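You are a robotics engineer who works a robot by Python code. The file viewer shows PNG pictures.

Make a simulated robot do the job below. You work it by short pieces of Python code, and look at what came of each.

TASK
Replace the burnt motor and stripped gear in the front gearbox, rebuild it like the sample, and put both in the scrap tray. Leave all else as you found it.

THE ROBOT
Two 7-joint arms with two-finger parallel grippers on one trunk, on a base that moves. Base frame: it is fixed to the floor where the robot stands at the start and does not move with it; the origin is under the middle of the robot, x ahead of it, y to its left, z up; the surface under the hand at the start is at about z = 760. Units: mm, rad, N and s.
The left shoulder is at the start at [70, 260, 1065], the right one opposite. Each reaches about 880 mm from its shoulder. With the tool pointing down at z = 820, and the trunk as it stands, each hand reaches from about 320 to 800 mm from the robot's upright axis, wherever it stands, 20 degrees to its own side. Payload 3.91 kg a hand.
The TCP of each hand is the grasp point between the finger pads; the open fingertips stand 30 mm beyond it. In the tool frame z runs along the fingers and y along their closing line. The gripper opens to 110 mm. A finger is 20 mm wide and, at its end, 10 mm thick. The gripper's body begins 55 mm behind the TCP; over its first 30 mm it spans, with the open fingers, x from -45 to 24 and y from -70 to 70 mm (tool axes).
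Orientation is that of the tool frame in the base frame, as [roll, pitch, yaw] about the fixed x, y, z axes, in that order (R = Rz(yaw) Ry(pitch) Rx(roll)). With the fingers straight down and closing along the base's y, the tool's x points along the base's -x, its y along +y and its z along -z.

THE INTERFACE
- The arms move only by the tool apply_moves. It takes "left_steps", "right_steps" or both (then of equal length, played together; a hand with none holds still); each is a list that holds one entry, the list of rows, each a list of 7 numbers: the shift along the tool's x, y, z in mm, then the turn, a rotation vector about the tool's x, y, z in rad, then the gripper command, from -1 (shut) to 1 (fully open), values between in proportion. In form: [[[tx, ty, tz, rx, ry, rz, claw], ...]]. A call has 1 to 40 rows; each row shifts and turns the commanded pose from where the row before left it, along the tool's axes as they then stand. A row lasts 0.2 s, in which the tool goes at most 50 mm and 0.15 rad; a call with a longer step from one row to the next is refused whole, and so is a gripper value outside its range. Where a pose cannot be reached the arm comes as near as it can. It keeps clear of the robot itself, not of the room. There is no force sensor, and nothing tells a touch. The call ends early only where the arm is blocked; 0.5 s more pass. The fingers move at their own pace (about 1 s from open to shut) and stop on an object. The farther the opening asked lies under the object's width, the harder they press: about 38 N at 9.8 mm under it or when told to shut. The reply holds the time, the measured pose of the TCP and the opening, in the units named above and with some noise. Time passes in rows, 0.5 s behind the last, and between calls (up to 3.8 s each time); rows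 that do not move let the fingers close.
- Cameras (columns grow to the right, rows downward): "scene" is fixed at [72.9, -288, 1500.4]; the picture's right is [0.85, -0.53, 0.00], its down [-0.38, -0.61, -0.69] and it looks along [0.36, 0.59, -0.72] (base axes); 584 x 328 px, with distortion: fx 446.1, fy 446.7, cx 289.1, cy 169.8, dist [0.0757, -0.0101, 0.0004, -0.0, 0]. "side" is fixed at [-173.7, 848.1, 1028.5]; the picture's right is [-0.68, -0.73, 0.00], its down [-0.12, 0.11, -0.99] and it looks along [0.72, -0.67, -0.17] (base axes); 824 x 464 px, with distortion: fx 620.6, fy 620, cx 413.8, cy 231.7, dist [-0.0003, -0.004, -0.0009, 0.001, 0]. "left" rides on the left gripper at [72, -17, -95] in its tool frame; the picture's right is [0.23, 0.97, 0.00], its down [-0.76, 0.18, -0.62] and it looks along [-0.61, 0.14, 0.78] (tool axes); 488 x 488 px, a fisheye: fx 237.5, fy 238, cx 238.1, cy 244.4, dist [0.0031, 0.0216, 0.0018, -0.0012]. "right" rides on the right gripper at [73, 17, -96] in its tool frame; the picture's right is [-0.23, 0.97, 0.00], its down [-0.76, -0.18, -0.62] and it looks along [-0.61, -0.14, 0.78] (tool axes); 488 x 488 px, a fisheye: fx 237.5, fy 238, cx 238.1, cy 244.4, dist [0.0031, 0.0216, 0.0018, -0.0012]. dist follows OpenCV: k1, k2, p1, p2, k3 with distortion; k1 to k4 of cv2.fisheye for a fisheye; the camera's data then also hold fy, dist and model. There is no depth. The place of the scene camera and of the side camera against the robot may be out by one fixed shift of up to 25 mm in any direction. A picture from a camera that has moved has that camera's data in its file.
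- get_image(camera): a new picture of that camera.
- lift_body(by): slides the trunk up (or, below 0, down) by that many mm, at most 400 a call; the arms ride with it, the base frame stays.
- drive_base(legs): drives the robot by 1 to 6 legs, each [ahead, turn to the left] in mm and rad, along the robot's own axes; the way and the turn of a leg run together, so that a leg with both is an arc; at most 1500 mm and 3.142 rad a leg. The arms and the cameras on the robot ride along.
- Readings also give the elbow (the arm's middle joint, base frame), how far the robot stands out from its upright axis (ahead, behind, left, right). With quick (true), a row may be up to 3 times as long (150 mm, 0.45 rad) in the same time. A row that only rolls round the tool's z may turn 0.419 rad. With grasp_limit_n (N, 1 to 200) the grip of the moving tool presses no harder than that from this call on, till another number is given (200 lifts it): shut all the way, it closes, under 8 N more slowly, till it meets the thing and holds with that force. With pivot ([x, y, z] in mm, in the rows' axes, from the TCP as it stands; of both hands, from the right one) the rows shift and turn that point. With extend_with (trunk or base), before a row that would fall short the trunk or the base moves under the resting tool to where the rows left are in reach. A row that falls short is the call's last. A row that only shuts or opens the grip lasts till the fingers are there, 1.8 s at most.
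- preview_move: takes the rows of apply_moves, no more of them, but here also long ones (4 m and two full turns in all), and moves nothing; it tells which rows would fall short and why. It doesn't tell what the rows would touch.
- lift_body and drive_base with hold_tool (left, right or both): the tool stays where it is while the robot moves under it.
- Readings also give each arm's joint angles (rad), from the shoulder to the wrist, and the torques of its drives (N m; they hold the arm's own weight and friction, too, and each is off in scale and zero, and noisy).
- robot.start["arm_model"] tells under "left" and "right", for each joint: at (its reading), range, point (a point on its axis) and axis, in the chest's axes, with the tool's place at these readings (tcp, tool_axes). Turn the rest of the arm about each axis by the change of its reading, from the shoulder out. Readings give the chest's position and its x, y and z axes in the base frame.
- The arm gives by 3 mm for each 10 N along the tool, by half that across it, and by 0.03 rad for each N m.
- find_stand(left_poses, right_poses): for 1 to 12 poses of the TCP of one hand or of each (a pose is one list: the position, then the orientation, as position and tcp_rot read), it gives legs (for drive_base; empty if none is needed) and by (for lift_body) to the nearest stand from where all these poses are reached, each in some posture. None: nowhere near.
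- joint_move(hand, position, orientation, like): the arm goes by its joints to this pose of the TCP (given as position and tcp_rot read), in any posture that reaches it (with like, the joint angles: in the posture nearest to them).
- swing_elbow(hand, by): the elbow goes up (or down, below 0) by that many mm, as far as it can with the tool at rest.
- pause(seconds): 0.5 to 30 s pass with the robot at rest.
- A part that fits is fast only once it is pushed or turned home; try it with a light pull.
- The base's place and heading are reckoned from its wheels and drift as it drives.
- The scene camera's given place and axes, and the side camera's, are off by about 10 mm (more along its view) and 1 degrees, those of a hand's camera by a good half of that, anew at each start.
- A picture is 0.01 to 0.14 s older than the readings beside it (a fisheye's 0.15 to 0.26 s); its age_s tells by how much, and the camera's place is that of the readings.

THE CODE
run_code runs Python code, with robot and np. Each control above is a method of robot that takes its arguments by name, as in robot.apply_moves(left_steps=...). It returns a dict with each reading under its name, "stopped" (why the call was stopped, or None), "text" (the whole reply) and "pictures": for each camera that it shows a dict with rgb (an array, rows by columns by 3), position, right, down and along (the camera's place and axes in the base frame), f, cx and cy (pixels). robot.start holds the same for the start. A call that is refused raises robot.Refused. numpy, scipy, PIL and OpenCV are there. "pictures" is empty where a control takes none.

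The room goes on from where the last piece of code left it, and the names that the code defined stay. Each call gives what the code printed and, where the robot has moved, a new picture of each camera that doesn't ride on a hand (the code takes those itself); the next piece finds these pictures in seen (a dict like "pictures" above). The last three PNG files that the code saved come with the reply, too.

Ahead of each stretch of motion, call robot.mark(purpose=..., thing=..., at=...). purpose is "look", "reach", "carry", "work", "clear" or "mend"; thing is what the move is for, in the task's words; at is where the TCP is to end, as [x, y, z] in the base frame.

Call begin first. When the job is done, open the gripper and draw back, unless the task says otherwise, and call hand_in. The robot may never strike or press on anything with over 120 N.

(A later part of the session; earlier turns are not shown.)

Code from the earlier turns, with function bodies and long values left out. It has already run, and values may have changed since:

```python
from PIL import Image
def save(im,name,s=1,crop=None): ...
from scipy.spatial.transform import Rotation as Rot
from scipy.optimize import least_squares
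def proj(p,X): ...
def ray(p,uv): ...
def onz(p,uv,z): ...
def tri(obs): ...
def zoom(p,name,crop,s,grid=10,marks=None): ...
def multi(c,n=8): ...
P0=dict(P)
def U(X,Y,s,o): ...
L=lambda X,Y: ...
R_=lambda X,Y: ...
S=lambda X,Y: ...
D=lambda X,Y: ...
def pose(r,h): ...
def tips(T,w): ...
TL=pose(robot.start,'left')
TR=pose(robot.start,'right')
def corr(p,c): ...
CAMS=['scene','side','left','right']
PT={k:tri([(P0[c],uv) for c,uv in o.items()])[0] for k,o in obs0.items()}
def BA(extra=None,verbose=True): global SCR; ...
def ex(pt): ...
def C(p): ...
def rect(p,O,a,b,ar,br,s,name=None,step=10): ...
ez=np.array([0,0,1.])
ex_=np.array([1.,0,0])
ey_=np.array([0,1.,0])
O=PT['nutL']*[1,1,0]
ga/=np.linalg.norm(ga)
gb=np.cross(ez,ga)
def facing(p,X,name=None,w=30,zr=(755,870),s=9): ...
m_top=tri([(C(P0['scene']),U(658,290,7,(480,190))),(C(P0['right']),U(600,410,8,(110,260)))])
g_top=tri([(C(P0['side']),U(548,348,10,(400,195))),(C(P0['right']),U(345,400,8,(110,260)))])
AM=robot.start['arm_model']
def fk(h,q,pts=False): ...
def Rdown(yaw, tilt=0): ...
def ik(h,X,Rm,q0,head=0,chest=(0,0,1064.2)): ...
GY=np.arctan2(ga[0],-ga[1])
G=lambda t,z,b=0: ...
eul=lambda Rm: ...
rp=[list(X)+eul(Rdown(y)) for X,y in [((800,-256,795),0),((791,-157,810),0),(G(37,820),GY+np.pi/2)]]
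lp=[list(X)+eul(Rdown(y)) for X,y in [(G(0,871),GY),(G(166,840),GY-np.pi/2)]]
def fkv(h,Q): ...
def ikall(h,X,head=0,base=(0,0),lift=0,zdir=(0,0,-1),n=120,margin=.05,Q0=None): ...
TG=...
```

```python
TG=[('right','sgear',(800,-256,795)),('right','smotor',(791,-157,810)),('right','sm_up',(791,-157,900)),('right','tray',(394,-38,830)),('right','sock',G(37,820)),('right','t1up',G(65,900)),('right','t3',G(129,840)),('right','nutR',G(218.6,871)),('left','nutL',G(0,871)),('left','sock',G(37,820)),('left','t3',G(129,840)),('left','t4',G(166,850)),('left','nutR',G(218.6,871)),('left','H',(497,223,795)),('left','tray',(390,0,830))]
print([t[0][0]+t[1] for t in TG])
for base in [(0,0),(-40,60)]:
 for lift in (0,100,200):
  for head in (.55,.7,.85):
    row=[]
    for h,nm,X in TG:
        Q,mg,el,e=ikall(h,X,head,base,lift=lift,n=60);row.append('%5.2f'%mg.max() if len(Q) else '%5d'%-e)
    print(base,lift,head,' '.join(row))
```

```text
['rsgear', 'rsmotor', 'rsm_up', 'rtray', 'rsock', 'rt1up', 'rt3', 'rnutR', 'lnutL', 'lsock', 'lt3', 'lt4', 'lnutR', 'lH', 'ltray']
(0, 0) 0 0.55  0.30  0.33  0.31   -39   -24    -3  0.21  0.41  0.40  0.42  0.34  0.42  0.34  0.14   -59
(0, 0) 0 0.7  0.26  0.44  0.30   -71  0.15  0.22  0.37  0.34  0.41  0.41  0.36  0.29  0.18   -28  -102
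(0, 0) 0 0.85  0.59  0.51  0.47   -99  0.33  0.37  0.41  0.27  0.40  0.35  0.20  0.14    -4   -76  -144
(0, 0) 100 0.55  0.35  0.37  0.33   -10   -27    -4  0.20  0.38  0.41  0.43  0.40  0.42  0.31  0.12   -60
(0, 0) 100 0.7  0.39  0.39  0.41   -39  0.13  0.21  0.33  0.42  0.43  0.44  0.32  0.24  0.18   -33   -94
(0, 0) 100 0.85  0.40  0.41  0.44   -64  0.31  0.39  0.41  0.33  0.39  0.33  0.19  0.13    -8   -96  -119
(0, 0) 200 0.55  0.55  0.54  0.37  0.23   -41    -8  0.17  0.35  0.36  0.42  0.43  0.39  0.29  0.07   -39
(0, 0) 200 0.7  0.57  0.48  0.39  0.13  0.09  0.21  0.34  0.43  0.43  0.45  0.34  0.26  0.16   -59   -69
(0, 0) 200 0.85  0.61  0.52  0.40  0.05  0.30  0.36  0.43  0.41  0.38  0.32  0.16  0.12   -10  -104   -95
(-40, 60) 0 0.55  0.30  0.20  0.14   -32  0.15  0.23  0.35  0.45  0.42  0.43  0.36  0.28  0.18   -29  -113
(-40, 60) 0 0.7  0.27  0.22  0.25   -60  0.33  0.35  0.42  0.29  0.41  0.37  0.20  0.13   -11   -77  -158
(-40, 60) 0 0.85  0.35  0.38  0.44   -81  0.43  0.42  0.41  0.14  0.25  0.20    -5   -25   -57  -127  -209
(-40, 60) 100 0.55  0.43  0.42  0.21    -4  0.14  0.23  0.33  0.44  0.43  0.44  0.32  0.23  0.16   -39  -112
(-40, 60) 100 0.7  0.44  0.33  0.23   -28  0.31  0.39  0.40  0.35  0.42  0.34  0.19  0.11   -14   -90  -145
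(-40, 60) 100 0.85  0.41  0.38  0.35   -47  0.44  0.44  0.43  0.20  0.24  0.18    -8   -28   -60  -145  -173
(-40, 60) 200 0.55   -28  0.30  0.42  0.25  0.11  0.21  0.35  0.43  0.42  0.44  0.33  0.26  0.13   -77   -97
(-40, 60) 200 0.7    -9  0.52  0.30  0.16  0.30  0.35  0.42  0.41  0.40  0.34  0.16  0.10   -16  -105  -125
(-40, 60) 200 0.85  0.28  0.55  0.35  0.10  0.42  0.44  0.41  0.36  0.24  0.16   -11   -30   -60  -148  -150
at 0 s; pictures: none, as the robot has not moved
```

```python
CMD={h:pose(robot.start,h) for h in('left','right')}
CMD={h:(CMD[h][0],Rdown(0)) for h in CMD}
GRIP={'left':110.,'right':110.}
LAST=robot.start
g2c=lambda w:float(np.clip(w/55-1,-1,1))
def torows(T0,poses,ws):
    p,Rm=T0;rows=[]
    for (q,A),w in zip(poses,ws):
        rows.append([float(v) for v in np.r_[Rm.T@(q-p),Rot.from_matrix(Rm.T@A).as_rotvec(),g2c(w)]]);p,Rm=q,A
    return rows
def prev(h,wps,head=0):
    Rz=Rot.from_euler('z',-head).as_matrix()
    poses=[(Rz@np.array(X,float),Rz@Rdown(y)) for X,y in wps]
    r=robot.preview_move(**{h+'_steps':[torows(CMD[h],poses,[60]*len(poses))]});return r['text']
YL=GY-np.pi/2
for head in(.24,):
    print(prev('left',[(G(166,930),YL),(G(166,870),YL),(G(166,930),YL),(G(218.6,900),YL),(G(218.6,870),YL),(G(218.6,930),YL),((497,223,900),YL),((497,223,793),YL),((497,223,900),YL),(G(37,900),YL),(G(37,815),YL),(G(37,900),YL),((390,0,900),YL),((390,0,800),YL),((390,0,900),YL),((470,80,795),YL),(G(0,900),YL),(G(0,870),YL),(G(100,795,-80),YL),(G(200,795,-80),YL),(G(-80,795,0),YL),(G(0,795,90),YL)],head))
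    print(prev('right',[((560,-120,980),.22),((791,-157,900),.22),((791,-157,805),.22),((791,-157,900),.22),((560,-120,900),.22),((470,80,900),.22),((470,80,800),.22),((470,80,900),.22),((800,-256,880),.22),((800,-256,795),.22)],head))
```

```text
left hand would fall short: row 1, 2, 3, 4, 5, 6, 7, 8, 9, 10, 13, 14, 15, 16, 17, 19, 20, 21 (row 1: joint 1, 2, 5 at its end (1 is at the shoulder); short by 36.0 mm and 0.14 rad; another posture of the arm reaches the last pose; with extend_with the robot looks for a place from which the rows are in reach)
right hand would fall short: row 1, 2, 3, 4, 5, 6, 9, 10 (row 1: joint 3, 7 at its end (1 is at the shoulder); short by 116.0 mm and 0.0 rad; another posture of the arm reaches the last pose; with extend_with the robot looks for a place from which the rows are in reach)
at 0 s; pictures: scene, side
```

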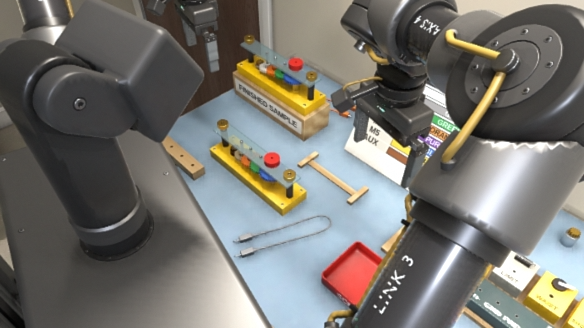

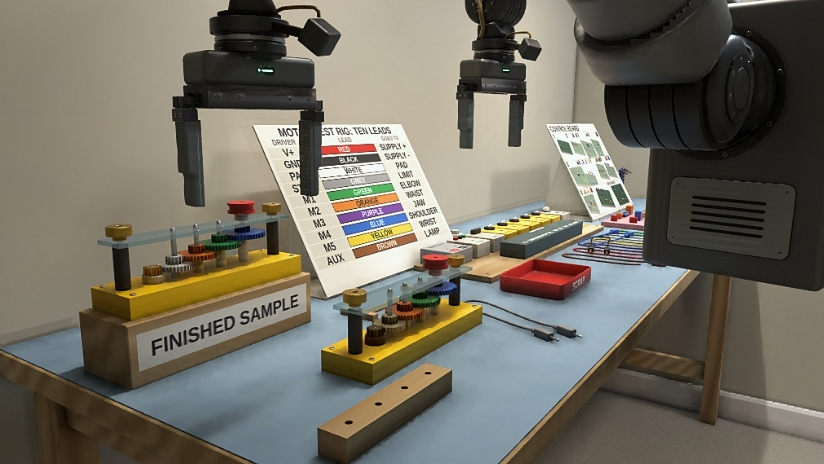

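```python
def setj7(h,q,yaw,head):
    q=q.copy();q[6]=0;_,A=fk(h,q);A=Rot.from_euler('z',head).as_matrix()@A
    y0=np.arctan2(-A[1,0],-A[0,0]);sg=1 if h=='left' else -1
    q[6]=((yaw-y0)*sg+np.pi)%(2*np.pi)-np.pi;return q
def fam(h,X,yaw,head,lift=0,n=300,top=8):
    Q,mg,el,e=ikall(h,X,head,lift=lift,n=n);o=np.argsort(-mg);keep=[]
    for i in o:
        if all(np.abs(Q[i,:6]-Q[j,:6]).max()>.6 for j in keep): keep.append(i)
    for i in keep[:top]: print('    ',setj7(h,Q[i],yaw,head),'mg %.2f'%mg[i],'elbow',el[i].round())
head=.24
for h,nm,X,y in [('left','nutL',G(0,871),YL),('left','sock',G(37,815),YL),('left','t4',G(166,850),YL),('left','nutR',G(218.6,871),YL),('left','H',(497,223,795),YL),('left','tray',(390,0,820),YL),('left','relay',(470,80,795),YL),('right','sgear',(800,-256,795),.22),('right','smotor',(791,-157,810),.22),('right','relay',(470,80,795),.22)]:
    print(h,nm);fam(h,X,y,head)
```

```text
left nutL
     [ 2.24  0.82 -2.28  2.24 -1.16  0.24  1.28] mg 0.28 elbow [ 165.  577. 1220.]
     [-0.81  2.38  0.7   2.24 -1.03  0.24  1.29] mg 0.19 elbow [ 166.  562. 1245.]
     [ 2.34 -0.27  2.46  2.24  0.67  0.26  1.37] mg 0.11 elbow [ 300.  255. 1304.]
left sock
     [ 1.98  0.77 -2.12  2.24 -1.19  0.07  1.39] mg 0.27 elbow [ 213.  571. 1166.]
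     [-1.03  2.45  0.8   2.24 -1.01  0.08  1.39] mg 0.12 elbow [ 218.  552. 1203.]
     [ 2.2  -0.35  2.52  2.25  0.7   0.09  1.47] mg 0.05 elbow [ 331.  232. 1257.]
left t4
     [ 1.99  0.43 -1.97  2.23 -1.17  0.18  1.74] mg 0.28 elbow [ 295.  474. 1200.]
     [ 2.32  0.18 -2.52  2.24 -0.57  0.2   1.77] mg 0.05 elbow [ 278.  387. 1301.]
left nutR
     [ 2.06  0.28 -1.96  2.17 -1.11  0.25  1.84] mg 0.34 elbow [ 312.  423. 1228.]
     [ 2.4   0.02 -2.51  2.19 -0.44  0.3   1.9 ] mg 0.05 elbow [ 275.  323. 1327.]
left H
     [ 1.88  0.15 -2.13  1.64 -1.04  0.27  1.45] mg 0.42 elbow [ 353.  385. 1164.]
left tray
     [ 1.8  -0.26 -1.74  1.73 -1.31  0.18  1.97] mg 0.15 elbow [ 376.  231. 1139.]
left relay
     [ 1.8  -0.11 -1.93  1.58 -1.19  0.23  1.67] mg 0.28 elbow [ 378.  286. 1138.]
     [ 2.09 -0.28 -2.39  1.66 -0.58  0.42  1.92] mg 0.12 elbow [ 349.  224. 1221.]
right sgear
     [ 1.27  0.31  0.16  0.38 -0.62 -1.68  0.29] mg 0.33 elbow [ 500. -270.  987.]
     [ 1.27  0.21 -0.01  0.39  0.61 -1.69 -0.78] mg 0.32 elbow [ 501. -225.  985.]
     [ 1.16  0.25  0.11  0.61 -0.01 -1.79 -0.25] mg 0.22 elbow [ 491. -247.  948.]
right smotor
     [ 1.32  0.18  0.14  0.34 -0.78 -1.7   0.58] mg 0.30 elbow [ 504. -220. 1001.]
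     [ 1.31  0.05 -0.08  0.35  0.77 -1.7  -0.78] mg 0.30 elbow [ 497. -164.  998.]
     [ 1.17  0.12  0.1   0.68 -0.18 -1.85  0.05] mg 0.16 elbow [ 488. -197.  945.]
right relay
     [ 1.89  0.03 -2.06  1.77 -1.04  0.22 -2.97] mg 0.42 elbow [ 480. -133. 1168.]
at 0 s; pictures: none, as the robot has not moved
```

```python
rs=np.random.RandomState(1)
seedA=np.array([2.0,0.1,-2.0,1.6,-1.0,0.3,0])+rs.randn(12,7)*.3
seedB=np.array([1.0,0.2,0,1.0,0,-1.6,0])+rs.randn(12,7)*.4
for lift in(0,120):
  for nm,sd,cond in[('A',seedA,lambda Q:Q[:,2]<-1.3),('B',seedB,lambda Q:Q[:,2]>-1.3)]:
    print(nm,lift,'cols y=',list(range(100,-501,-100)))
    for x in range(750,349,-50):
        row=[]
        for y in range(100,-501,-100):
            Q,mg,el,e=ikall('right',(x,y,800),0,lift=lift,Q0=sd);m=mg[cond(Q)];row.append('%5.2f'%m.max() if len(m) else '  -  ')
        print(x,' '.join(row))
```

```text
A 0 cols y= [100, 0, -100, -200, -300, -400, -500]
750   -     -     -     -     -     -     -  
700   -     -     -    0.19  0.21   -     -  
650   -    0.07  0.32  0.33  0.32  0.28  0.21
600   -    0.23  0.39  0.36  0.35  0.32  0.28
550   -    0.31  0.40  0.40  0.35  0.31  0.28
500  0.10  0.35  0.40  0.39  0.36  0.29  0.26
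450  0.13  0.36  0.42  0.41  0.34  0.28  0.23
400  0.13  0.35  0.34  0.22  0.20  0.25  0.18
350  0.10  0.32  0.17  0.05   -    0.13  0.08
B 0 cols y= [100, 0, -100, -200, -300, -400, -500]
750   -     -     -    0.32  0.31   -     -  
700   -    0.06  0.18  0.08  0.07  0.21  0.31
650   -     -     -     -     -     -    0.06
600   -     -     -     -     -     -     -  
550   -     -     -     -     -     -     -  
500   -     -     -     -     -     -     -  
450   -     -     -     -     -     -     -  
400   -     -     -     -     -     -     -  
350   -     -     -     -     -     -     -  
A 120 cols y= [100, 0, -100, -200, -300, -400, -500]
750   -     -     -     -     -     -     -  
700   -     -     -     -     -     -     -  
650   -     -    0.31  0.38  0.40  0.36  0.12
600   -    0.19  0.42  0.41  0.42  0.39  0.36
550   -    0.28  0.44  0.42  0.41  0.38  0.39
500  0.06  0.32  0.44  0.43  0.40  0.38  0.40
450  0.10  0.33  0.43  0.42  0.39  0.37  0.39
400  0.10  0.32  0.42  0.39  0.37  0.35  0.39
350  0.08  0.27  0.35  0.23  0.21  0.31  0.37
B 120 cols y= [100, 0, -100, -200, -300, -400, -500]
750   -     -     -     -     -     -     -  
700   -     -    0.23  0.40  0.45  0.46   -  
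650   -    0.11  0.25  0.13  0.13  0.24  0.45
600   -    0.10  0.05   -     -     -    0.13
550   -     -     -     -     -     -     -  
500   -     -     -     -     -     -     -  
450   -     -     -     -     -     -     -  
400   -     -     -     -     -     -     -  
350   -     -     -     -     -     -     -
at 0 s; pictures: none, as the robot has not moved
```

```python
def mA(h,X,head,base,lift):
    Q,mg,el,e=ikall(h,X,head,base,lift=lift,Q0=seedA[:6],margin=.02);m=mg[Q[:,2]<-1.3];return m.max() if len(m) else -e/100
TGR=[(800,-256,795),(791,-157,810),(791,-157,880),(470,80,795)]
TGL=[G(0,871),G(37,815),G(166,850),G(218.6,871),(497,223,795),(385,-5,830),(470,80,795)]
for head,base in [(.22,(50,0)),(.22,(50,-40)),(.12,(80,0)),(.12,(80,-40)),(.3,(30,0)),(.3,(30,-40)),(.3,(30,-80)),(.38,(10,-60)),(.22,(50,-80))]:
    print(head,base,'R0',np.array([mA('right',X,head,base,0) for X in TGR]),'R60',np.array([mA('right',X,head,base,60) for X in TGR]))
    for lift in(0,60,130): print('      L',lift,np.array([mA('left',X,head,base,lift) for X in TGL]))
```

```text
0.22 (50, 0) R0 [0.24 0.22 0.11 0.37] R60 [0.24 0.29 0.21 0.37]
      L 0 [0.09 0.07 0.08 0.13 0.35 0.13 0.33]
      L 60 [0.11 0.14 0.11 0.15 0.39 0.11 0.31]
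      L 130 [0.19 0.26 0.21 0.23 0.44 0.11 0.28]
0.22 (50, -40) R0 [0.24 0.22 0.13 0.3 ] R60 [0.24 0.24 0.2  0.28]
      L 0 [0.13 0.14 0.08 0.11 0.34 0.23 0.37]
      L 60 [0.19 0.2  0.12 0.14 0.4  0.19 0.4 ]
      L 130 [0.27 0.32 0.21 0.21 0.43 0.16 0.38]
0.12 (80, 0) R0 [0.25 0.23 0.13 0.27] R60 [0.29 0.31 0.22 0.24]
      L 0 [-0.25 -0.29 -0.33 -0.26  0.35  0.18  0.38]
      L 60 [-0.18 -0.11 -0.23 -0.18  0.41  0.14  0.4 ]
      L 130 [0.03 0.11 0.02 0.05 0.41 0.13 0.38]
0.12 (80, -40) R0 [0.25 0.22 0.13 0.18] R60 [0.29 0.29 0.21 0.18]
      L 0 [-0.06 -0.12 -0.32 -0.24  0.35  0.26  0.39]
      L 60 [ 0.03  0.04 -0.22 -0.18  0.41  0.23  0.4 ]
      L 130 [0.12 0.17 0.03 0.03 0.4  0.21 0.43]
0.3 (30, 0) R0 [0.23 0.23 0.11 0.39] R60 [0.25 0.28 0.21 0.4 ]
      L 0 [0.23 0.22 0.23 0.29 0.36 0.08 0.23]
      L 60 [0.25 0.28 0.26 0.31 0.4  0.06 0.21]
      L 130 [0.33 0.37 0.35 0.38 0.44 0.05 0.23]
0.3 (30, -40) R0 [0.23 0.22 0.12 0.37] R60 [0.24 0.24 0.2  0.38]
      L 0 [0.19 0.28 0.23 0.27 0.35 0.17 0.32]
      L 60 [0.28 0.34 0.27 0.29 0.4  0.13 0.31]
      L 130 [0.34 0.36 0.36 0.36 0.43 0.15 0.28]
0.3 (30, -80) R0 [ 0.22  0.12 -0.01  0.31] R60 [0.23 0.1  0.11 0.29]
      L 0 [0.15 0.27 0.26 0.27 0.34 0.27 0.37]
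      L 60 [0.26 0.32 0.29 0.29 0.4  0.23 0.4 ]
      L 130 [0.34 0.35 0.38 0.37 0.43 0.21 0.38]
0.38 (10, -60) R0 [0.21 0.19 0.04 0.38] R60 [0.23 0.2  0.18 0.4 ]
      L 0 [0.21 0.31 0.36 0.43 0.34 0.14 0.26]
      L 60 [0.3  0.37 0.36 0.37 0.39 0.14 0.24]
      L 130 [0.36 0.39 0.42 0.39 0.43 0.12 0.25]
0.22 (50, -80) R0 [ 0.24  0.11 -0.01  0.2 ] R60 [0.24 0.08 0.1  0.18]
      L 0 [0.08 0.22 0.1  0.12 0.34 0.33 0.38]
      L 60 [0.19 0.28 0.14 0.14 0.4  0.29 0.4 ]
      L 130 [0.29 0.33 0.24 0.21 0.42 0.27 0.44]
at 0 s; pictures: none, as the robot has not moved
```

```python
TGL=[G(0,871),G(37,815),G(166,850),G(218.6,871),(497,223,795),(375,-5,800),(410,5,800),(470,80,795),G(100,795,-80),G(0,795,90),G(-70,795,0)]
for a,head in [(40,.3),(45,.27),(50,.27),(52,.24)]:
    base=(a*np.sin(head)/head,a*(1-np.cos(head))/head)
    for lift in(60,100,130): print(a,head,lift,'R',np.array([mA('right',X,head,base,lift) for X in TGR]),'L',np.array([mA('left',X,head,base,lift) for X in TGL]))
```

```text
40 0.3 60 R [0.28 0.32 0.22 0.4 ] L [ 0.21  0.24  0.23  0.28  0.4   0.04  0.07  0.2  -0.05  0.38  0.33]
40 0.3 100 R [0.29 0.32 0.28 0.42] L [0.25 0.3  0.27 0.31 0.43 0.03 0.06 0.21 0.07 0.4  0.33]
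40 0.3 130 R [0.27 0.3  0.32 0.44] L [0.29 0.36 0.32 0.35 0.44 0.03 0.05 0.22 0.14 0.39 0.38]
45 0.27 60 R [0.28 0.31 0.22 0.4 ] L [ 0.16  0.19  0.18  0.23  0.4   0.06  0.1   0.24 -0.15  0.37  0.32]
45 0.27 100 R [0.29 0.31 0.28 0.42] L [0.2  0.26 0.23 0.26 0.43 0.05 0.09 0.22 0.03 0.38 0.33]
45 0.27 130 R [0.22 0.29 0.31 0.42] L [0.24 0.31 0.27 0.3  0.44 0.05 0.08 0.24 0.1  0.38 0.38]
50 0.27 60 R [0.3  0.32 0.23 0.4 ] L [ 0.15  0.18  0.16  0.21  0.4   0.06  0.09  0.24 -0.19  0.37  0.32]
50 0.27 100 R [0.29 0.33 0.29 0.42] L [0.18 0.24 0.21 0.25 0.43 0.05 0.09 0.22 0.02 0.38 0.32]
50 0.27 130 R [0.33 0.32 0.32 0.42] L [0.23 0.3  0.26 0.28 0.44 0.05 0.08 0.23 0.09 0.37 0.38]
52 0.24 60 R [0.28 0.32 0.22 0.4 ] L [ 0.11  0.14  0.13  0.17  0.4   0.08  0.12  0.27 -0.26  0.37  0.3 ]
52 0.24 100 R [0.29 0.31 0.28 0.39] L [ 0.15  0.21  0.17  0.21  0.43  0.08  0.11  0.26 -0.06  0.37  0.31]
52 0.24 130 R [0.22 0.29 0.32 0.38] L [0.19 0.27 0.22 0.25 0.44 0.07 0.11 0.25 0.06 0.37 0.38]
at 0 s; pictures: none, as the robot has not moved
```

```python
sc=C(P0['scene']);rc=C(P0['right']);sd_=C(P0['side'])
for X in [onz(sc,U(570,135,7,(480,190)),760),onz(sc,U(725,222,7,(480,190)),760),onz(rc,U(240,560,8,(110,260)),760),onz(rc,U(620,472,8,(110,260)),760),onz(rc,U(840,495,2,(0,0)),760)]: print('edge',X,(X-O)@gb)
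for X in [(791,-157,0),(800,-256,0)]: print((np.array(X)-O)@ga,(np.array(X)-O)@gb)
def onplane(p,uv,X0,n):
    w=ray(p,uv);return p['position']+w*((X0-p['position'])@n)/(w@n)
bl=np.array([577.3,284.7,762.6]);tl=onplane(sd_,(252,124.5),bl,ga);print('tl',tl)
tr=onz(sd_,(402,124),tl[2]);print('tr',tr,(tr-O)@ga,(tr-O)@gb,(tl-O)@ga,(tl-O)@gb,(bl-O)@gb)
head=.3;base=(39.4,6)
for X in [(791,-157,805),(800,-256,795),(470,80,795),(350,75,795),(530,90,795),(420,-30,820),(466,179,1133)]:
    Q,mg,el,e=ikall('right',X,head,base,lift=110,Q0=seedA,margin=.02)
    if len(Q): i=np.argmax(mg);print(X,setj7('right',Q[i],.22,head),el[i])
    else: print(X,e)
zoom(P0['side'],'a.png',(430,0,600,160),6);zoom(P0['scene'],'b.png',(320,0,470,170),6)
```

```text
edge [ 857.05 -101.18  760.  ] 400.8583456328323
edge [ 866.08 -144.16  760.  ] 400.3598394732011
edge [ 907.2  -366.42  760.  ] 392.33689426871825
edge [ 866.84 -188.04  760.  ] 391.5966674894733
edge [754.94 417.72 760.  ] 413.61770443264754
668.5471656365995 324.2805610989925
767.1450035659154 311.6130295452784
tl [ 726.92  317.91 1022.72]
tr [ 747.16  -28.01 1022.72] 533.1194576459693 309.43113920288937 191.03351276892863 364.63725777576116 211.37665804434351
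(791, -157, 805) [ 1.54  0.34 -2.24  0.65 -1.09  0.5   2.1 ] [ 561.35 -212.15 1142.32]
(800, -256, 795) [ 1.45  0.41 -2.21  0.39 -1.15  0.57  1.8 ] [ 557.44 -239.91 1113.01]
(470, 80, 795) [ 1.64  0.05 -2.13  1.83 -1.02 -0.07 -2.89] [ 543.84 -104.13 1185.9 ]
(350, 75, 795) [ 1.6  -0.11 -2.08  2.11 -1.11 -0.24 -2.47] [ 519.36  -45.81 1168.38]
(530, 90, 795) [ 1.64  0.07 -2.13  1.62 -1.01  0.04 -3.09] [ 545.83 -110.21 1183.79]
(420, -30, 820) [ 1.67  0.26 -2.13  2.29 -1.09 -0.26 -2.7 ] [ 560.03 -181.9  1196.49]
(466, 179, 1133) [ 2.36 -0.12 -1.94  1.56 -1.09  0.79 -2.9 ] [ 419.09  -73.06 1431.61]
at 0 s; pictures: a.png, b.png
```

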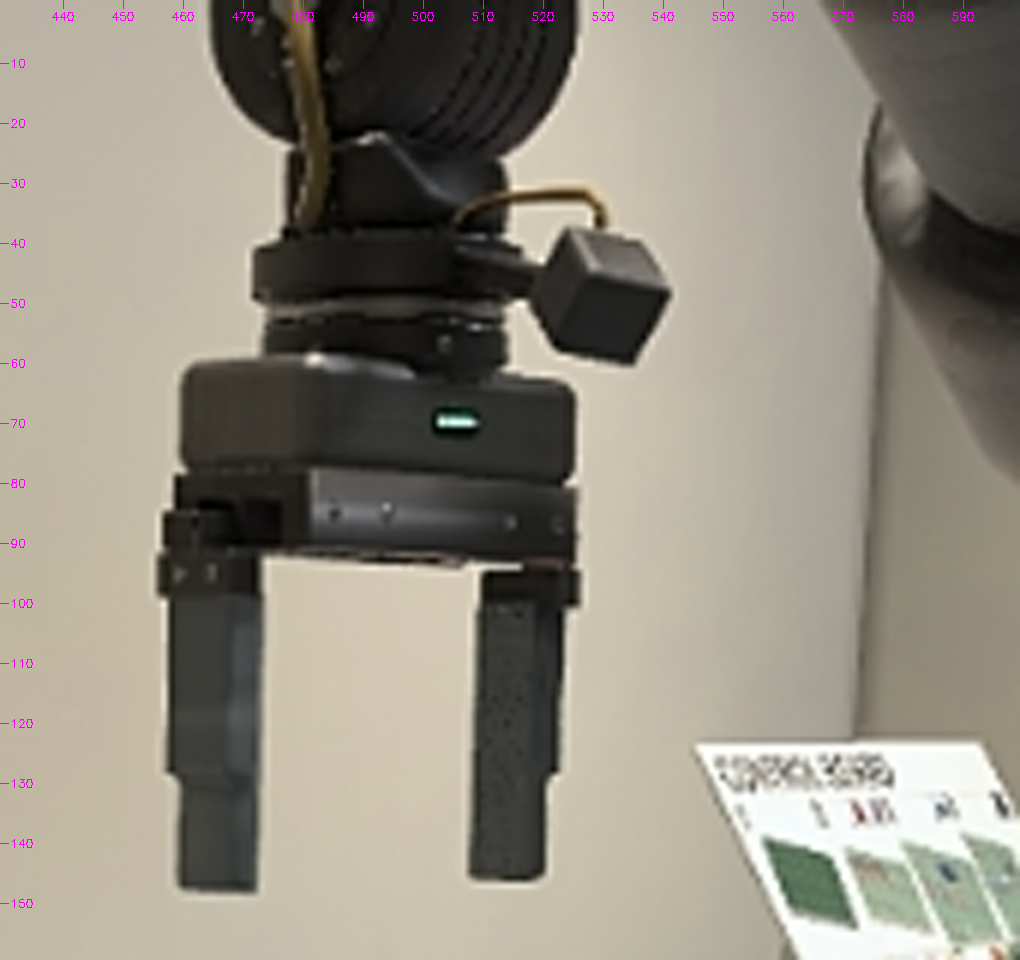

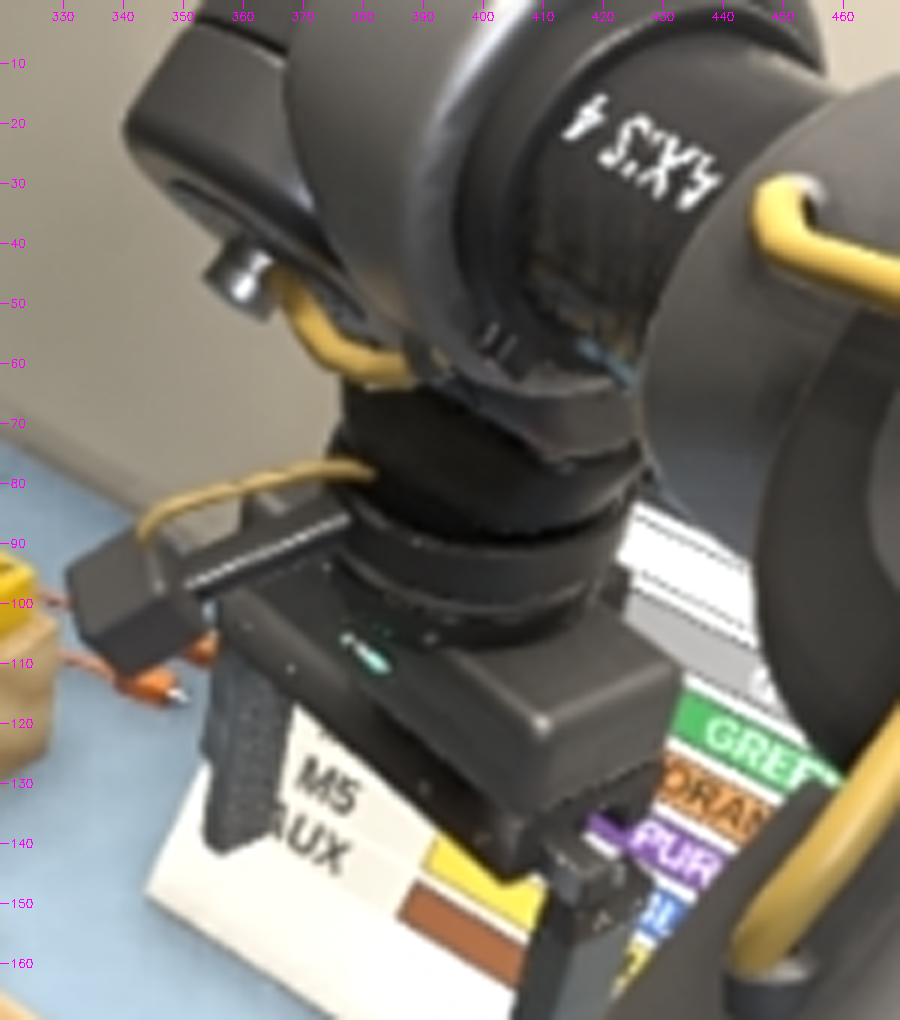

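```python
def line2(pa,a1,a2,pb,b1,b2):
    nb=np.cross(ray(pb,b1),ray(pb,b2))
    return [onplane(pa,a,pb['position'],nb) for a in(a1,a2)]
e=line2(sd_,(402,124),(452,236),rc,U(568,50,8,(110,260)),U(652,615,8,(110,260)))
for X in e: print(X,(X-O)@ga,(X-O)@gb)
e=line2(sd_,(252,124.5),D(133,338),rc,R_(470,877),R_(615,1145))
for X in e: print(X,(X-O)@ga,(X-O)@gb)
import json,pickle
```

```text
[ 821.81  -97.02 1021.1 ] 616.6674018231843 367.3571564216393
[ 690.2  -122.44  790.43] 612.9641909540557 233.36016267660906
[ 719.99  321.81 1022.87] 185.72315570184176 358.7233979645677
[577.24 284.98 762.55] 190.7424824973787 211.37980483240224
at 0 s; pictures: none, as the robot has not moved
```

```python
def boxpts(xr,yr,zr,n=12):
    c=[np.array([x,y,z]) for x in xr for y in yr for z in zr];out=[]
    for i in range(8):
        for j in range(i):
            if (c[i]!=c[j]).sum()==1: out+=list(np.linspace(c[i],c[j],n*3))
    return np.array(out)
B=np.vstack([boxpts((-22,22),(-56,56),(-72,-55)),boxpts((-24,24),(-56,56),(-100,-72))])
zoom(P0['side'],'a.png',(160,0,350,130),6,marks=proj(sd_,TL[0]+B@TL[1].T))
zoom(P0['scene'],'b.png',(320,40,470,170),6,marks=proj(sc,TR[0]+B@TR[1].T))
def ikR(h,X,Rm,head,lift,base=(0,0)):
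    Q,mg,el,e=ikall(h,X,head,base,lift=lift,Q0=seedA,margin=.02,zdir=Rm[:,2])
    ok=Q[:,2]<-1.3
    if not ok.any(): return None,-e,None
    i=np.argmax(np.where(ok,mg,-1));q=Q[i].copy();_,A=fk(h,q);A=Rot.from_euler('z',head).as_matrix()@A
    a=Rot.from_matrix(A.T@Rm).as_rotvec()[2];q[6]=a*(1 if h=='right' else -1)
    return q,mg[i],el[i]
print(Rdown(0,.3))
for head in(.24,.3):
  for lift in(80,120):
    print(head,lift)
    for X,y,tl_ in [((791,-157,805),GY+.85,-.35),((780,-200,880),GY+.85,-.35),((800,-256,798),GY+.3,-.26),((790,-256,870),GY+.3,-.26),((470,80,800),GY+.85,-.35),((520,90,800),GY+.85,-.26),((420,-30,810),GY+.85,0),((410,80,795),GY+.85,0)]:
        print('  ',X,*ikR('right',X,Rdown(y,tl_),head,lift))
    print('  L',np.array([mA('left',X,head,(0,0),lift) for X in TGL]))
```

```text
[[-0.96  0.   -0.3 ]
 [ 0.    1.    0.  ]
 [ 0.3   0.   -0.96]]
0.24 80
   (791, -157, 805) [ 1.53  0.4  -2.06  0.63 -0.87  0.53  1.21] 0.5064785065469937 [ 506.78 -269.81 1113.76]
   (780, -200, 880) [ 1.7   0.56 -2.07  0.87 -0.96  0.5   1.22] 0.5003917393752664 [ 496.91 -329.04 1172.41]
   (800, -256, 798) [ 1.5   0.47 -2.    0.54 -0.99  0.38  1.52] 0.47605081248917447 [ 502.89 -295.53 1105.93]
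   (790, -256, 870) [ 1.7   0.57 -2.1   0.83 -1.01  0.37  1.68] 0.45417493944836673 [ 495.81 -333.82 1170.39]
   (470, 80, 800) [ 1.62  0.21 -2.01  1.94 -0.91 -0.36  2.38] 0.5543566662906588 [ 507.45 -197.55 1150.35]
   (520, 90, 800) [ 1.65  0.16 -2.04  1.7  -0.91 -0.14  2.25] 0.5282320514263197 [ 504.73 -178.97 1161.57]
   (420, -30, 810) [ 1.74  0.25 -2.1   2.14 -1.07 -0.11  2.56] 0.37539510030122747 [ 506.06 -215.22 1190.47]
   (410, 80, 795) [ 1.69 -0.03 -2.05  1.86 -1.07 -0.02  2.59] 0.3762134711037843 [ 486.93 -110.87 1173.83]
  L [0.32 0.36 0.34 0.36 0.41 0.11 0.13 0.25 0.1  0.4  0.34]
0.24 120
   (791, -157, 805) [ 1.44  0.35 -2.09  0.5  -0.8   0.58  1.19] 0.46929217143936885 [ 504.02 -250.6  1121.58]
   (780, -200, 880) [ 1.62  0.55 -2.04  0.82 -0.91  0.48  1.2 ] 0.525029948471087 [ 499.18 -324.17 1185.09]
   (800, -256, 798) [ 1.44  0.43 -2.15  0.48 -0.84  0.49  1.63] 0.4168241788671012 [ 501.33 -281.69 1120.39]
   (790, -256, 870) [ 1.62  0.56 -2.1   0.79 -0.95  0.36  1.68] 0.467925161812933 [ 498.04 -328.85 1184.58]
   (470, 80, 800) [ 1.54  0.21 -2.04  1.87 -0.86 -0.41  2.3 ] 0.5250486940881123 [ 506.35 -196.09 1156.77]
   (520, 90, 800) [ 1.55  0.16 -2.02  1.63 -0.9  -0.2   2.18] 0.5429368669824117 [ 504.46 -178.81 1162.28]
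   (420, -30, 810) [ 1.65  0.24 -2.14  2.07 -1.04 -0.19  2.5 ] 0.42350615432604544 [ 508.36 -210.02 1196.87]
   (410, 80, 795) [ 1.59 -0.03 -2.07  1.79 -1.08 -0.09  2.53] 0.3724191711727621 [ 487.56 -109.51 1174.7 ]
  L [0.33 0.37 0.39 0.38 0.44 0.1  0.12 0.24 0.19 0.39 0.37]
0.3 80
   (791, -157, 805) [ 1.55  0.54 -2.04  0.8  -0.85  0.44  1.25] 0.5283114413566654 [ 517.22 -293.1  1123.07]
   (780, -200, 880) [ 1.72  0.68 -2.06  0.99 -0.95  0.45  1.25] 0.5023527765508944 [ 503.65 -344.46 1177.1 ]
   (800, -256, 798) [ 1.53  0.63 -1.99  0.74 -0.96  0.3   1.6 ] 0.5027715223838884 [ 510.3  -323.27 1117.1 ]
   (790, -256, 870) [ 1.73  0.69 -2.11  0.96 -1.    0.32  1.72] 0.45890964682293633 [ 502.1  -349.29 1176.61]
   (470, 80, 800) [ 1.63  0.27 -2.03  2.   -0.91 -0.4   2.42] 0.5164355106102025 [ 521.46 -190.55 1152.82]
   (520, 90, 800) [ 1.66  0.24 -2.05  1.77 -0.92 -0.18  2.3 ] 0.5194570568357957 [ 519.42 -176.47 1163.11]
   (420, -30, 810) [ 1.72  0.32 -2.09  2.2  -1.1  -0.15  2.6 ] 0.3168622222540973 [ 520.79 -210.73 1185.25]
   (410, 80, 795) [ 1.71  0.03 -2.1   1.92 -1.03 -0.04  2.65] 0.4264542305727789 [ 499.15 -100.03 1182.13]
  L [0.33 0.37 0.37 0.37 0.41 0.05 0.07 0.2  0.16 0.41 0.36]
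0.3 120
   (791, -157, 805) [ 1.43  0.5  -1.91  0.65 -0.9   0.41  1.12] 0.570578352851328 [ 515.81 -275.48 1125.21]
   (780, -200, 880) [ 1.64  0.67 -2.04  0.95 -0.9   0.42  1.24] 0.5230378847819956 [ 506.39 -340.35 1191.14]
   (800, -256, 798) [ 1.44  0.58 -1.99  0.64 -0.9   0.33  1.58] 0.5673169147789706 [ 510.68 -307.97 1128.2 ]
   (790, -256, 870) [ 1.65  0.68 -2.1   0.92 -0.94  0.3   1.72] 0.4618882314715198 [ 504.96 -344.79 1191.98]
   (470, 80, 800) [ 1.54  0.27 -2.06  1.93 -0.86 -0.45  2.34] 0.5067697572287084 [ 520.6  -189.3  1159.07]
   (520, 90, 800) [ 1.56  0.23 -2.04  1.7  -0.9  -0.23  2.22] 0.5287459541384023 [ 519.32 -175.81 1165.09]
   (420, -30, 810) [ 1.63  0.31 -2.13  2.13 -1.07 -0.22  2.54] 0.3852386367817937 [ 522.73 -206.22 1191.03]
   (410, 80, 795) [ 1.61  0.02 -2.11  1.85 -1.04 -0.11  2.59] 0.42325569028984034 [ 500.64  -98.57 1182.45]
  L [0.35 0.39 0.41 0.39 0.44 0.04 0.06 0.2  0.24 0.4  0.36]
at 0 s; pictures: a.png, b.png
```

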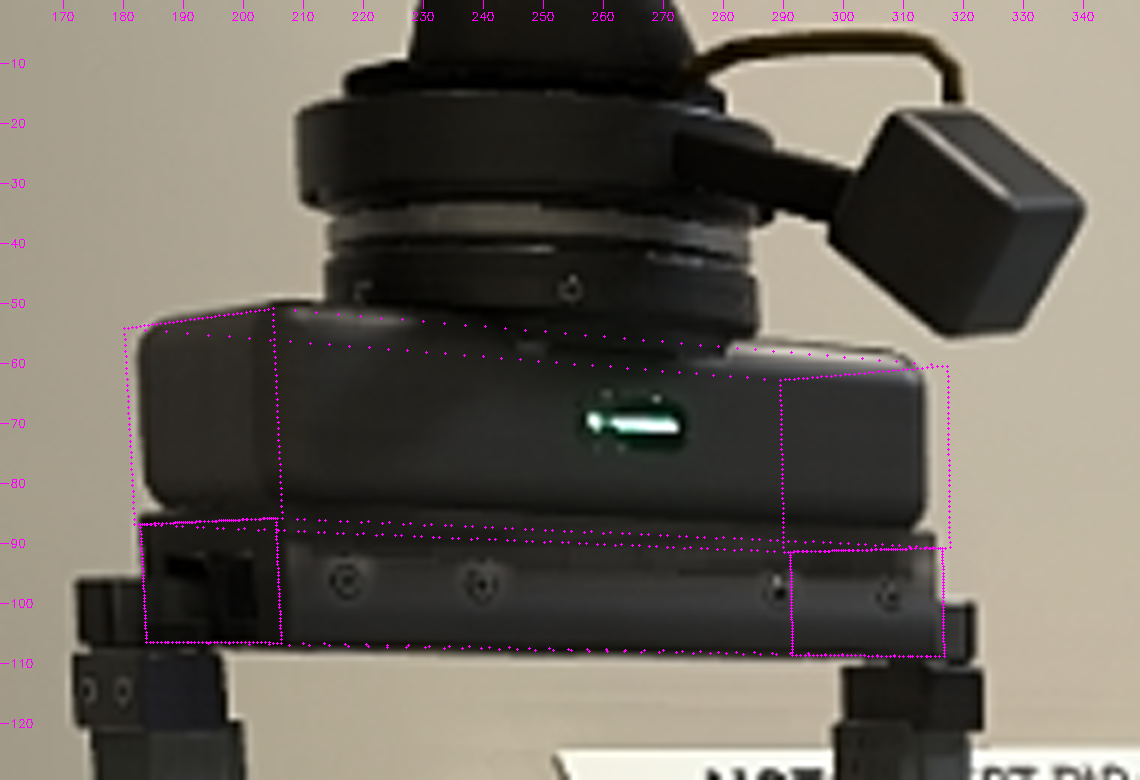

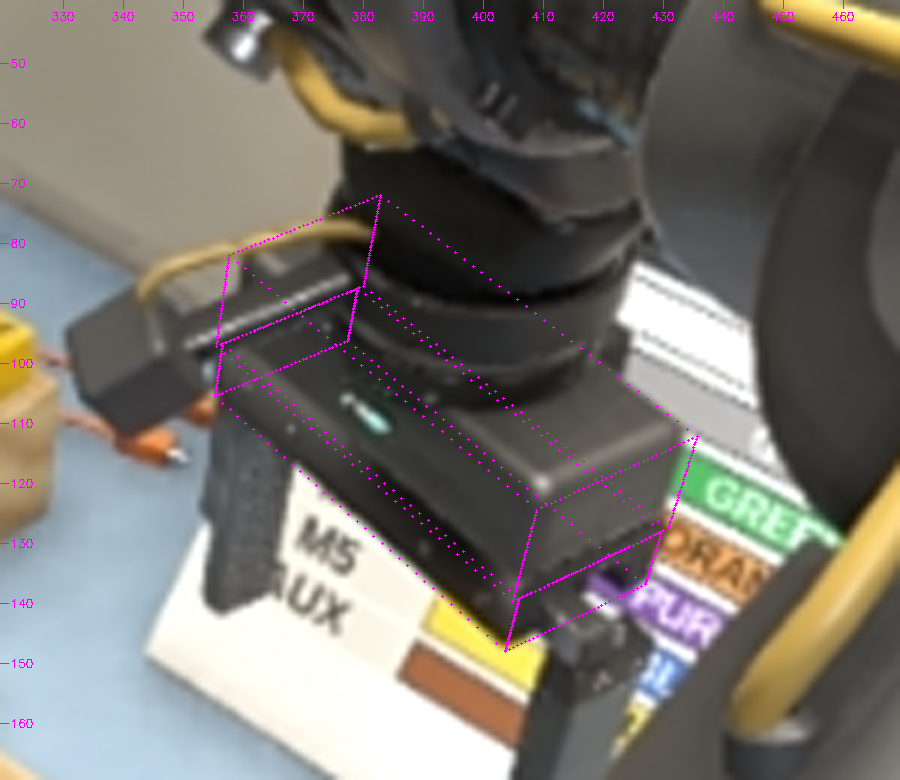

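```python
robot.mark(purpose='reach',thing='spare motor',at=[791,-157,805])
r=robot.lift_body(by=90);print(r['text'])
r=robot.drive_base(legs=[[0,0.26]]);print(r['text']);LAST=r
```

```text
time: 1.7
left_position: [345.5, 530.6, 1080.0]
left_tcp_rot: [3.142, 0.0, 3.141]
left_grip_width: 109.9
left_joint angles: [-0.003, 2.278, -0.059, 2.059, -1.141, 0.585, 2.169]
left_joint torques: [8.57, 16.67, 5.81, -4.75, -0.25, 0.07, 0.16]
left_elbow: [101.0, 551.4, 1398.9]
right_position: [455.6, 48.7, 1112.0]
right_tcp_rot: [3.141, -0.002, 3.141]
right_grip_width: 110.0
right_joint angles: [2.327, -0.127, -1.873, 1.538, -1.178, 0.761, -3.011]
right_joint torques: [18.05, 8.36, 5.61, -6.02, -0.15, 0.29, -0.13]
right_elbow: [348.2, -181.4, 1403.3]
trunk travel left (down, up): [-665.0, 275.0]
robot x, y, heading: [-0.4, -2.7, 0.002]
stands out: [503.0, 284.0, 630.0, 323.0]
chest position: [0.2, 0.3, 1154.3]
chest axes: [[1.0, 0.0, -0.0006], [0.0, 1.0, -0.0006], [0.0006, 0.0006, 1.0]]
time: 3.4
left_position: [194.5, 601.2, 1080.9]
left_tcp_rot: [-3.14, 0.0, -2.878]
left_grip_width: 109.9
left_joint angles: [-0.003, 2.279, -0.059, 2.058, -1.141, 0.586, 2.168]
left_joint torques: [8.25, 15.98, 5.78, -4.63, -0.16, -0.01, 0.23]
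left_elbow: [-43.7, 558.7, 1400.8]
right_position: [425.1, 164.6, 1113.2]
right_tcp_rot: [3.141, 0.002, -2.878]
right_grip_width: 110.0
right_joint angles: [2.327, -0.127, -1.871, 1.539, -1.178, 0.761, -3.009]
right_joint torques: [17.67, 8.01, 4.93, -6.36, 0.08, 0.11, 0.03]
right_elbow: [382.5, -84.9, 1403.1]
trunk travel left (down, up): [-664.0, 276.0]
robot x, y, heading: [0.3, -2.1, 0.267]
stands out: [501.0, 284.0, 630.0, 323.0]
chest position: [-0.3, 0.3, 1153.0]
chest axes: [[0.9656, 0.26, 0.0003], [-0.26, 0.9656, -0.0007], [-0.0005, 0.0006, 1.0]]
at 3 s; pictures: scene, side
```

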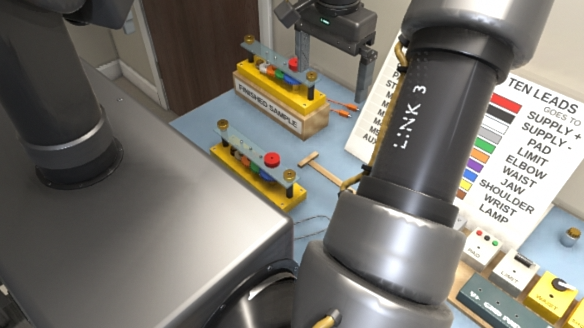

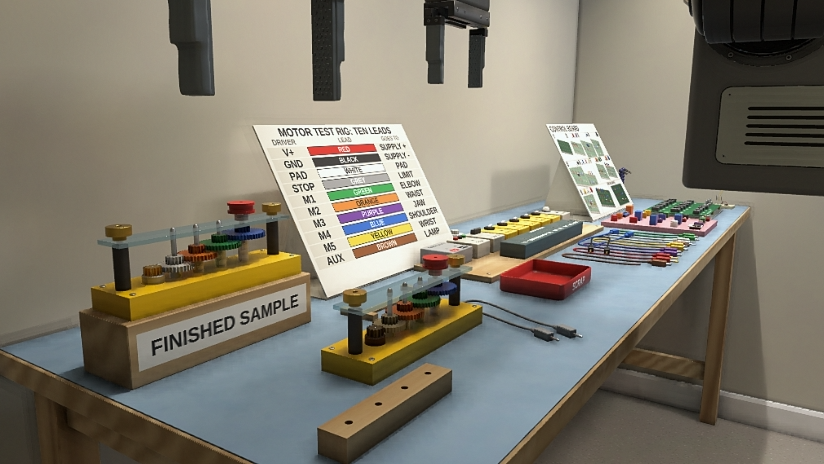

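```python
def snap(c,n=6):
    p=multi(c,n);p['cam']=c
    if c in('left','right'): p['T']=pose(LAST,c)
    return p
P1={c:snap(c) for c in CAMS}
ST={h:np.r_[LAST[h+'_position'],0.263,0,110.] for h in('left','right')}
def SP(s): return (np.array(s[:3]),Rdown(s[3],s[4]))
def plan(s0,wps,sm=1.5):
    S=[np.array(s0,float)];T=[0.]
    for w in wps:
        s=S[-1].copy()
        if 'p' in w: s[:3]=w['p']
        if 'd' in w: s[:3]+=w['d']
        if 'z' in w: s[2]=w['z']
        for k,i in(('yaw',3),('tilt',4),('w',5)):
            if k in w: s[i]=w[k]
        d=s-S[-1];wm=w.get('om',.135)
        n=max(np.linalg.norm(d[:3])/w.get('v',40),np.hypot(d[3],d[4])/wm,w.get('n',0),1e-3)
        S.append(s);T.append(T[-1]+n)
    S=np.array(S);N=int(np.ceil(T[-1]+sm-1e-6));sc_=(T[-1]+sm)/N
    out=[]
    for i in range(1,N+1):
        ts=i*sc_-np.linspace(0,sm,9)
        out.append([np.mean(np.interp(ts,T,S[:,k])) for k in range(6)])
    out=np.array(out);out[-1]=S[-1];return out
def rowsof(s0,path): return torows(SP(s0),[SP(s) for s in path],path[:,5])
def pv(h,wps,s0=None):
    s0=ST[h] if s0 is None else s0
    path=plan(s0,wps);n=len(path)
    if n>40: path=path[np.unique(np.r_[np.arange(1,n,int(np.ceil(n/39))),n-1])]
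    print(n,'rows:',robot.preview_move(**{h+'_steps':[rowsof(ST[h],path)]})['text'])
LOG=[]
def meas(h,r=None):
    r=r or LAST;p,Rm=pose(r,h);c=SP(ST[h])
    return p-c[0],Rot.from_matrix(Rm@c[1].T).as_rotvec()*1000
def go(h,wps,sm=1.5,hold=0,**kw):
    global LAST
    path=plan(ST[h],wps,sm)
    if hold: path=np.vstack([path]+[path[-1:]]*hold)
    for i in range(0,len(path),40):
        ch=path[i:i+40]
        r=robot.apply_moves(**{h+'_steps':[rowsof(ST[h],ch)]},**kw);LAST=r;ST[h]=ch[-1].copy()
        LOG.append((h,ST[h].copy(),{k:v for k,v in r.items() if k!='pictures'}))
        if r['stopped']: print('STOPPED',r['stopped'],r['text']);raise RuntimeError('stopped')
    e,a=meas(h)
    print(h,'t',r['time'],'rows',len(path),'cmd',ST[h],'err',e,a.round(0),'w',r[h+'_grip_width'],'q',np.array(r[h+'_joint angles']),'tq',np.array(r[h+'_joint torques']))
    return r
YM=GY+.85-2*np.pi;TM=-.35
def tcp_for(X,yaw,tilt,depth): # X lies on the tool axis, depth mm beyond the TCP
    return np.array(X,float)-Rdown(yaw,tilt)[:,2]*depth
pm=tcp_for((791,-157,775),YM,TM,30)
print(pm,tcp_for((791,-157,775),YM,TM,110))
W1=[dict(p=(560,-200,1010),yaw=-3.9,w=60),dict(p=tcp_for((791,-157,775),YM,TM,130),yaw=YM,tilt=TM,w=50)]
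pv('right',W1+[dict(p=pm)])
Image.fromarray(np.hstack([zoom(P1['left'],None,(0,0,488,488),1.6,50),zoom(P1['right'],None,(0,0,488,488),1.6,50)])).save('a.png')
```

```text
[ 786.05 -166.02  803.18] [ 772.84 -190.06  878.33]
45 rows: every row is in reach
at 3 s; pictures: scene, side, a.png
```

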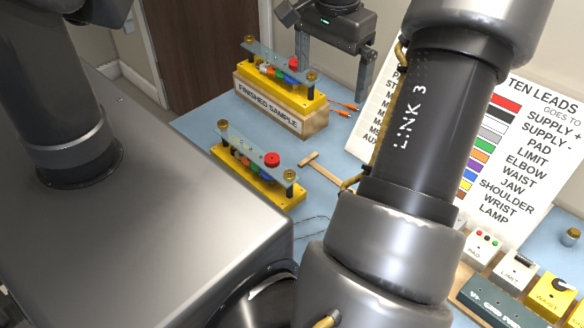

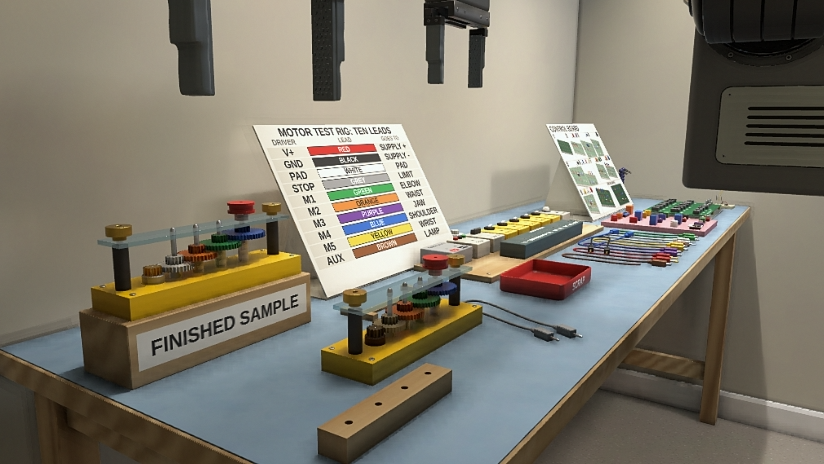

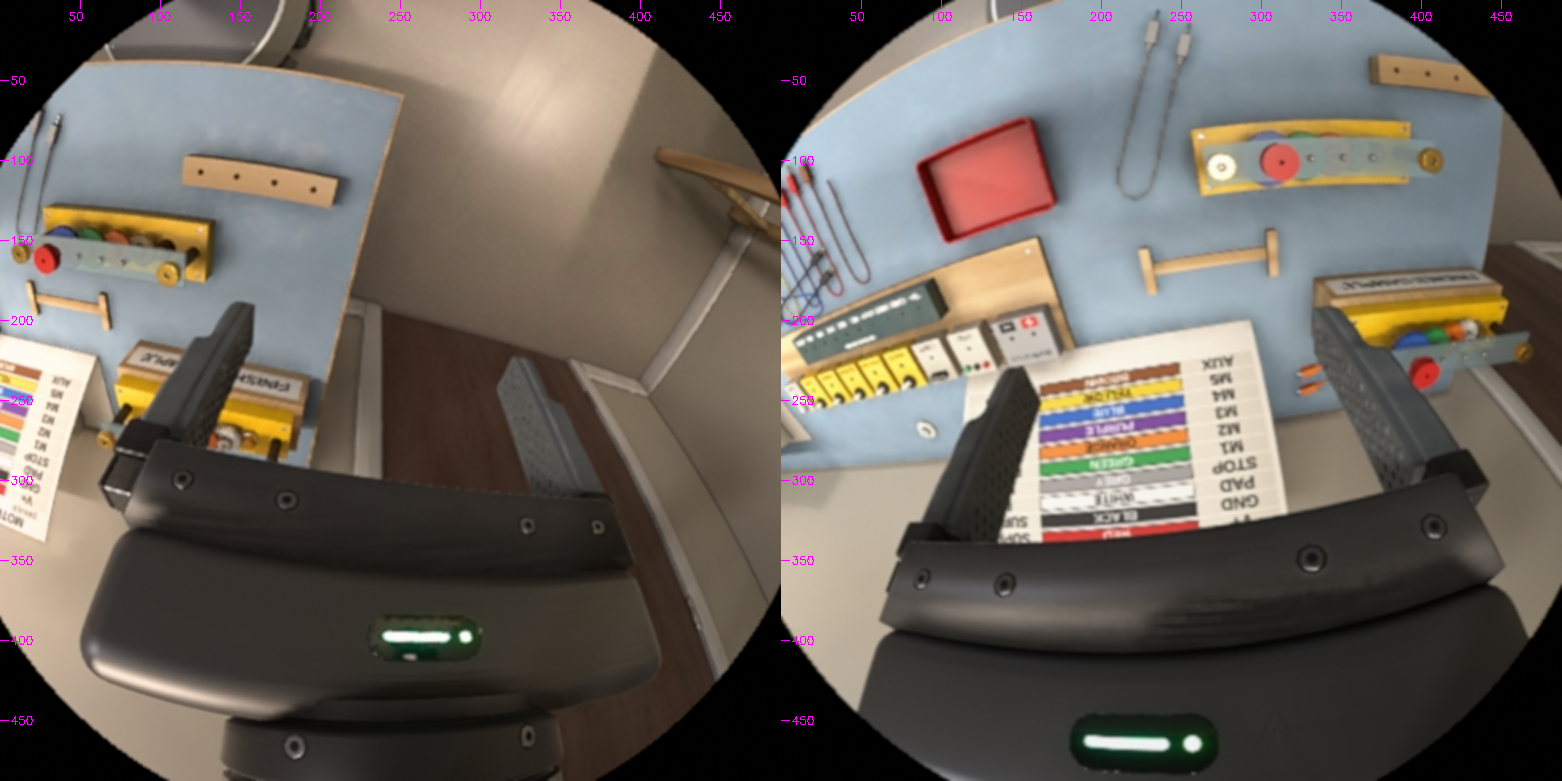

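```python
robot.mark(purpose='reach',thing='spare motor',at=[786,-166,803])
go('right',[dict(p=(570,-210,1000),yaw=-3.95,w=70,om=.145),dict(p=tcp_for((791,-157,775),YM,TM,115),yaw=YM,tilt=TM,w=50,om=.145)],sm=1.5)
pr=snap('right');P2=pr
def circ(X,r,n=48): 
    a=np.linspace(0,2*np.pi,n,endpoint=False);return np.array(X,float)+np.stack([r*np.cos(a),r*np.sin(a),0*a],1)
zoom(pr,'a.png',(0,0,488,488),2,50,marks=proj(C(pr),np.vstack([circ((791,-157,760),12),circ((800,-256,766),20)])))
Image.fromarray(np.vstack([zoom(P1['right'],None,(240,30,460,140),5,marks=proj(C(P1['right']),np.array(list(PT.values())))),zoom(P1['left'],None,(0,90,220,190),5,marks=proj(C(P1['left']),np.array(list(PT.values()))))])).save('b.png')
```

```text
right t 12.3 rows 40 cmd [ 772.01 -191.56  883.03   -5.21   -0.35   50.  ] err [-0.71  2.46 -0.43] [ 2. -4. -2.] w 50.4 q [ 1.67  0.63 -1.96  0.97 -1.    0.39  1.23] tq [25.57  0.05  6.67 -2.85  0.68  0.32 -0.16]
at 12 s; pictures: scene, side, a.png, b.png
```

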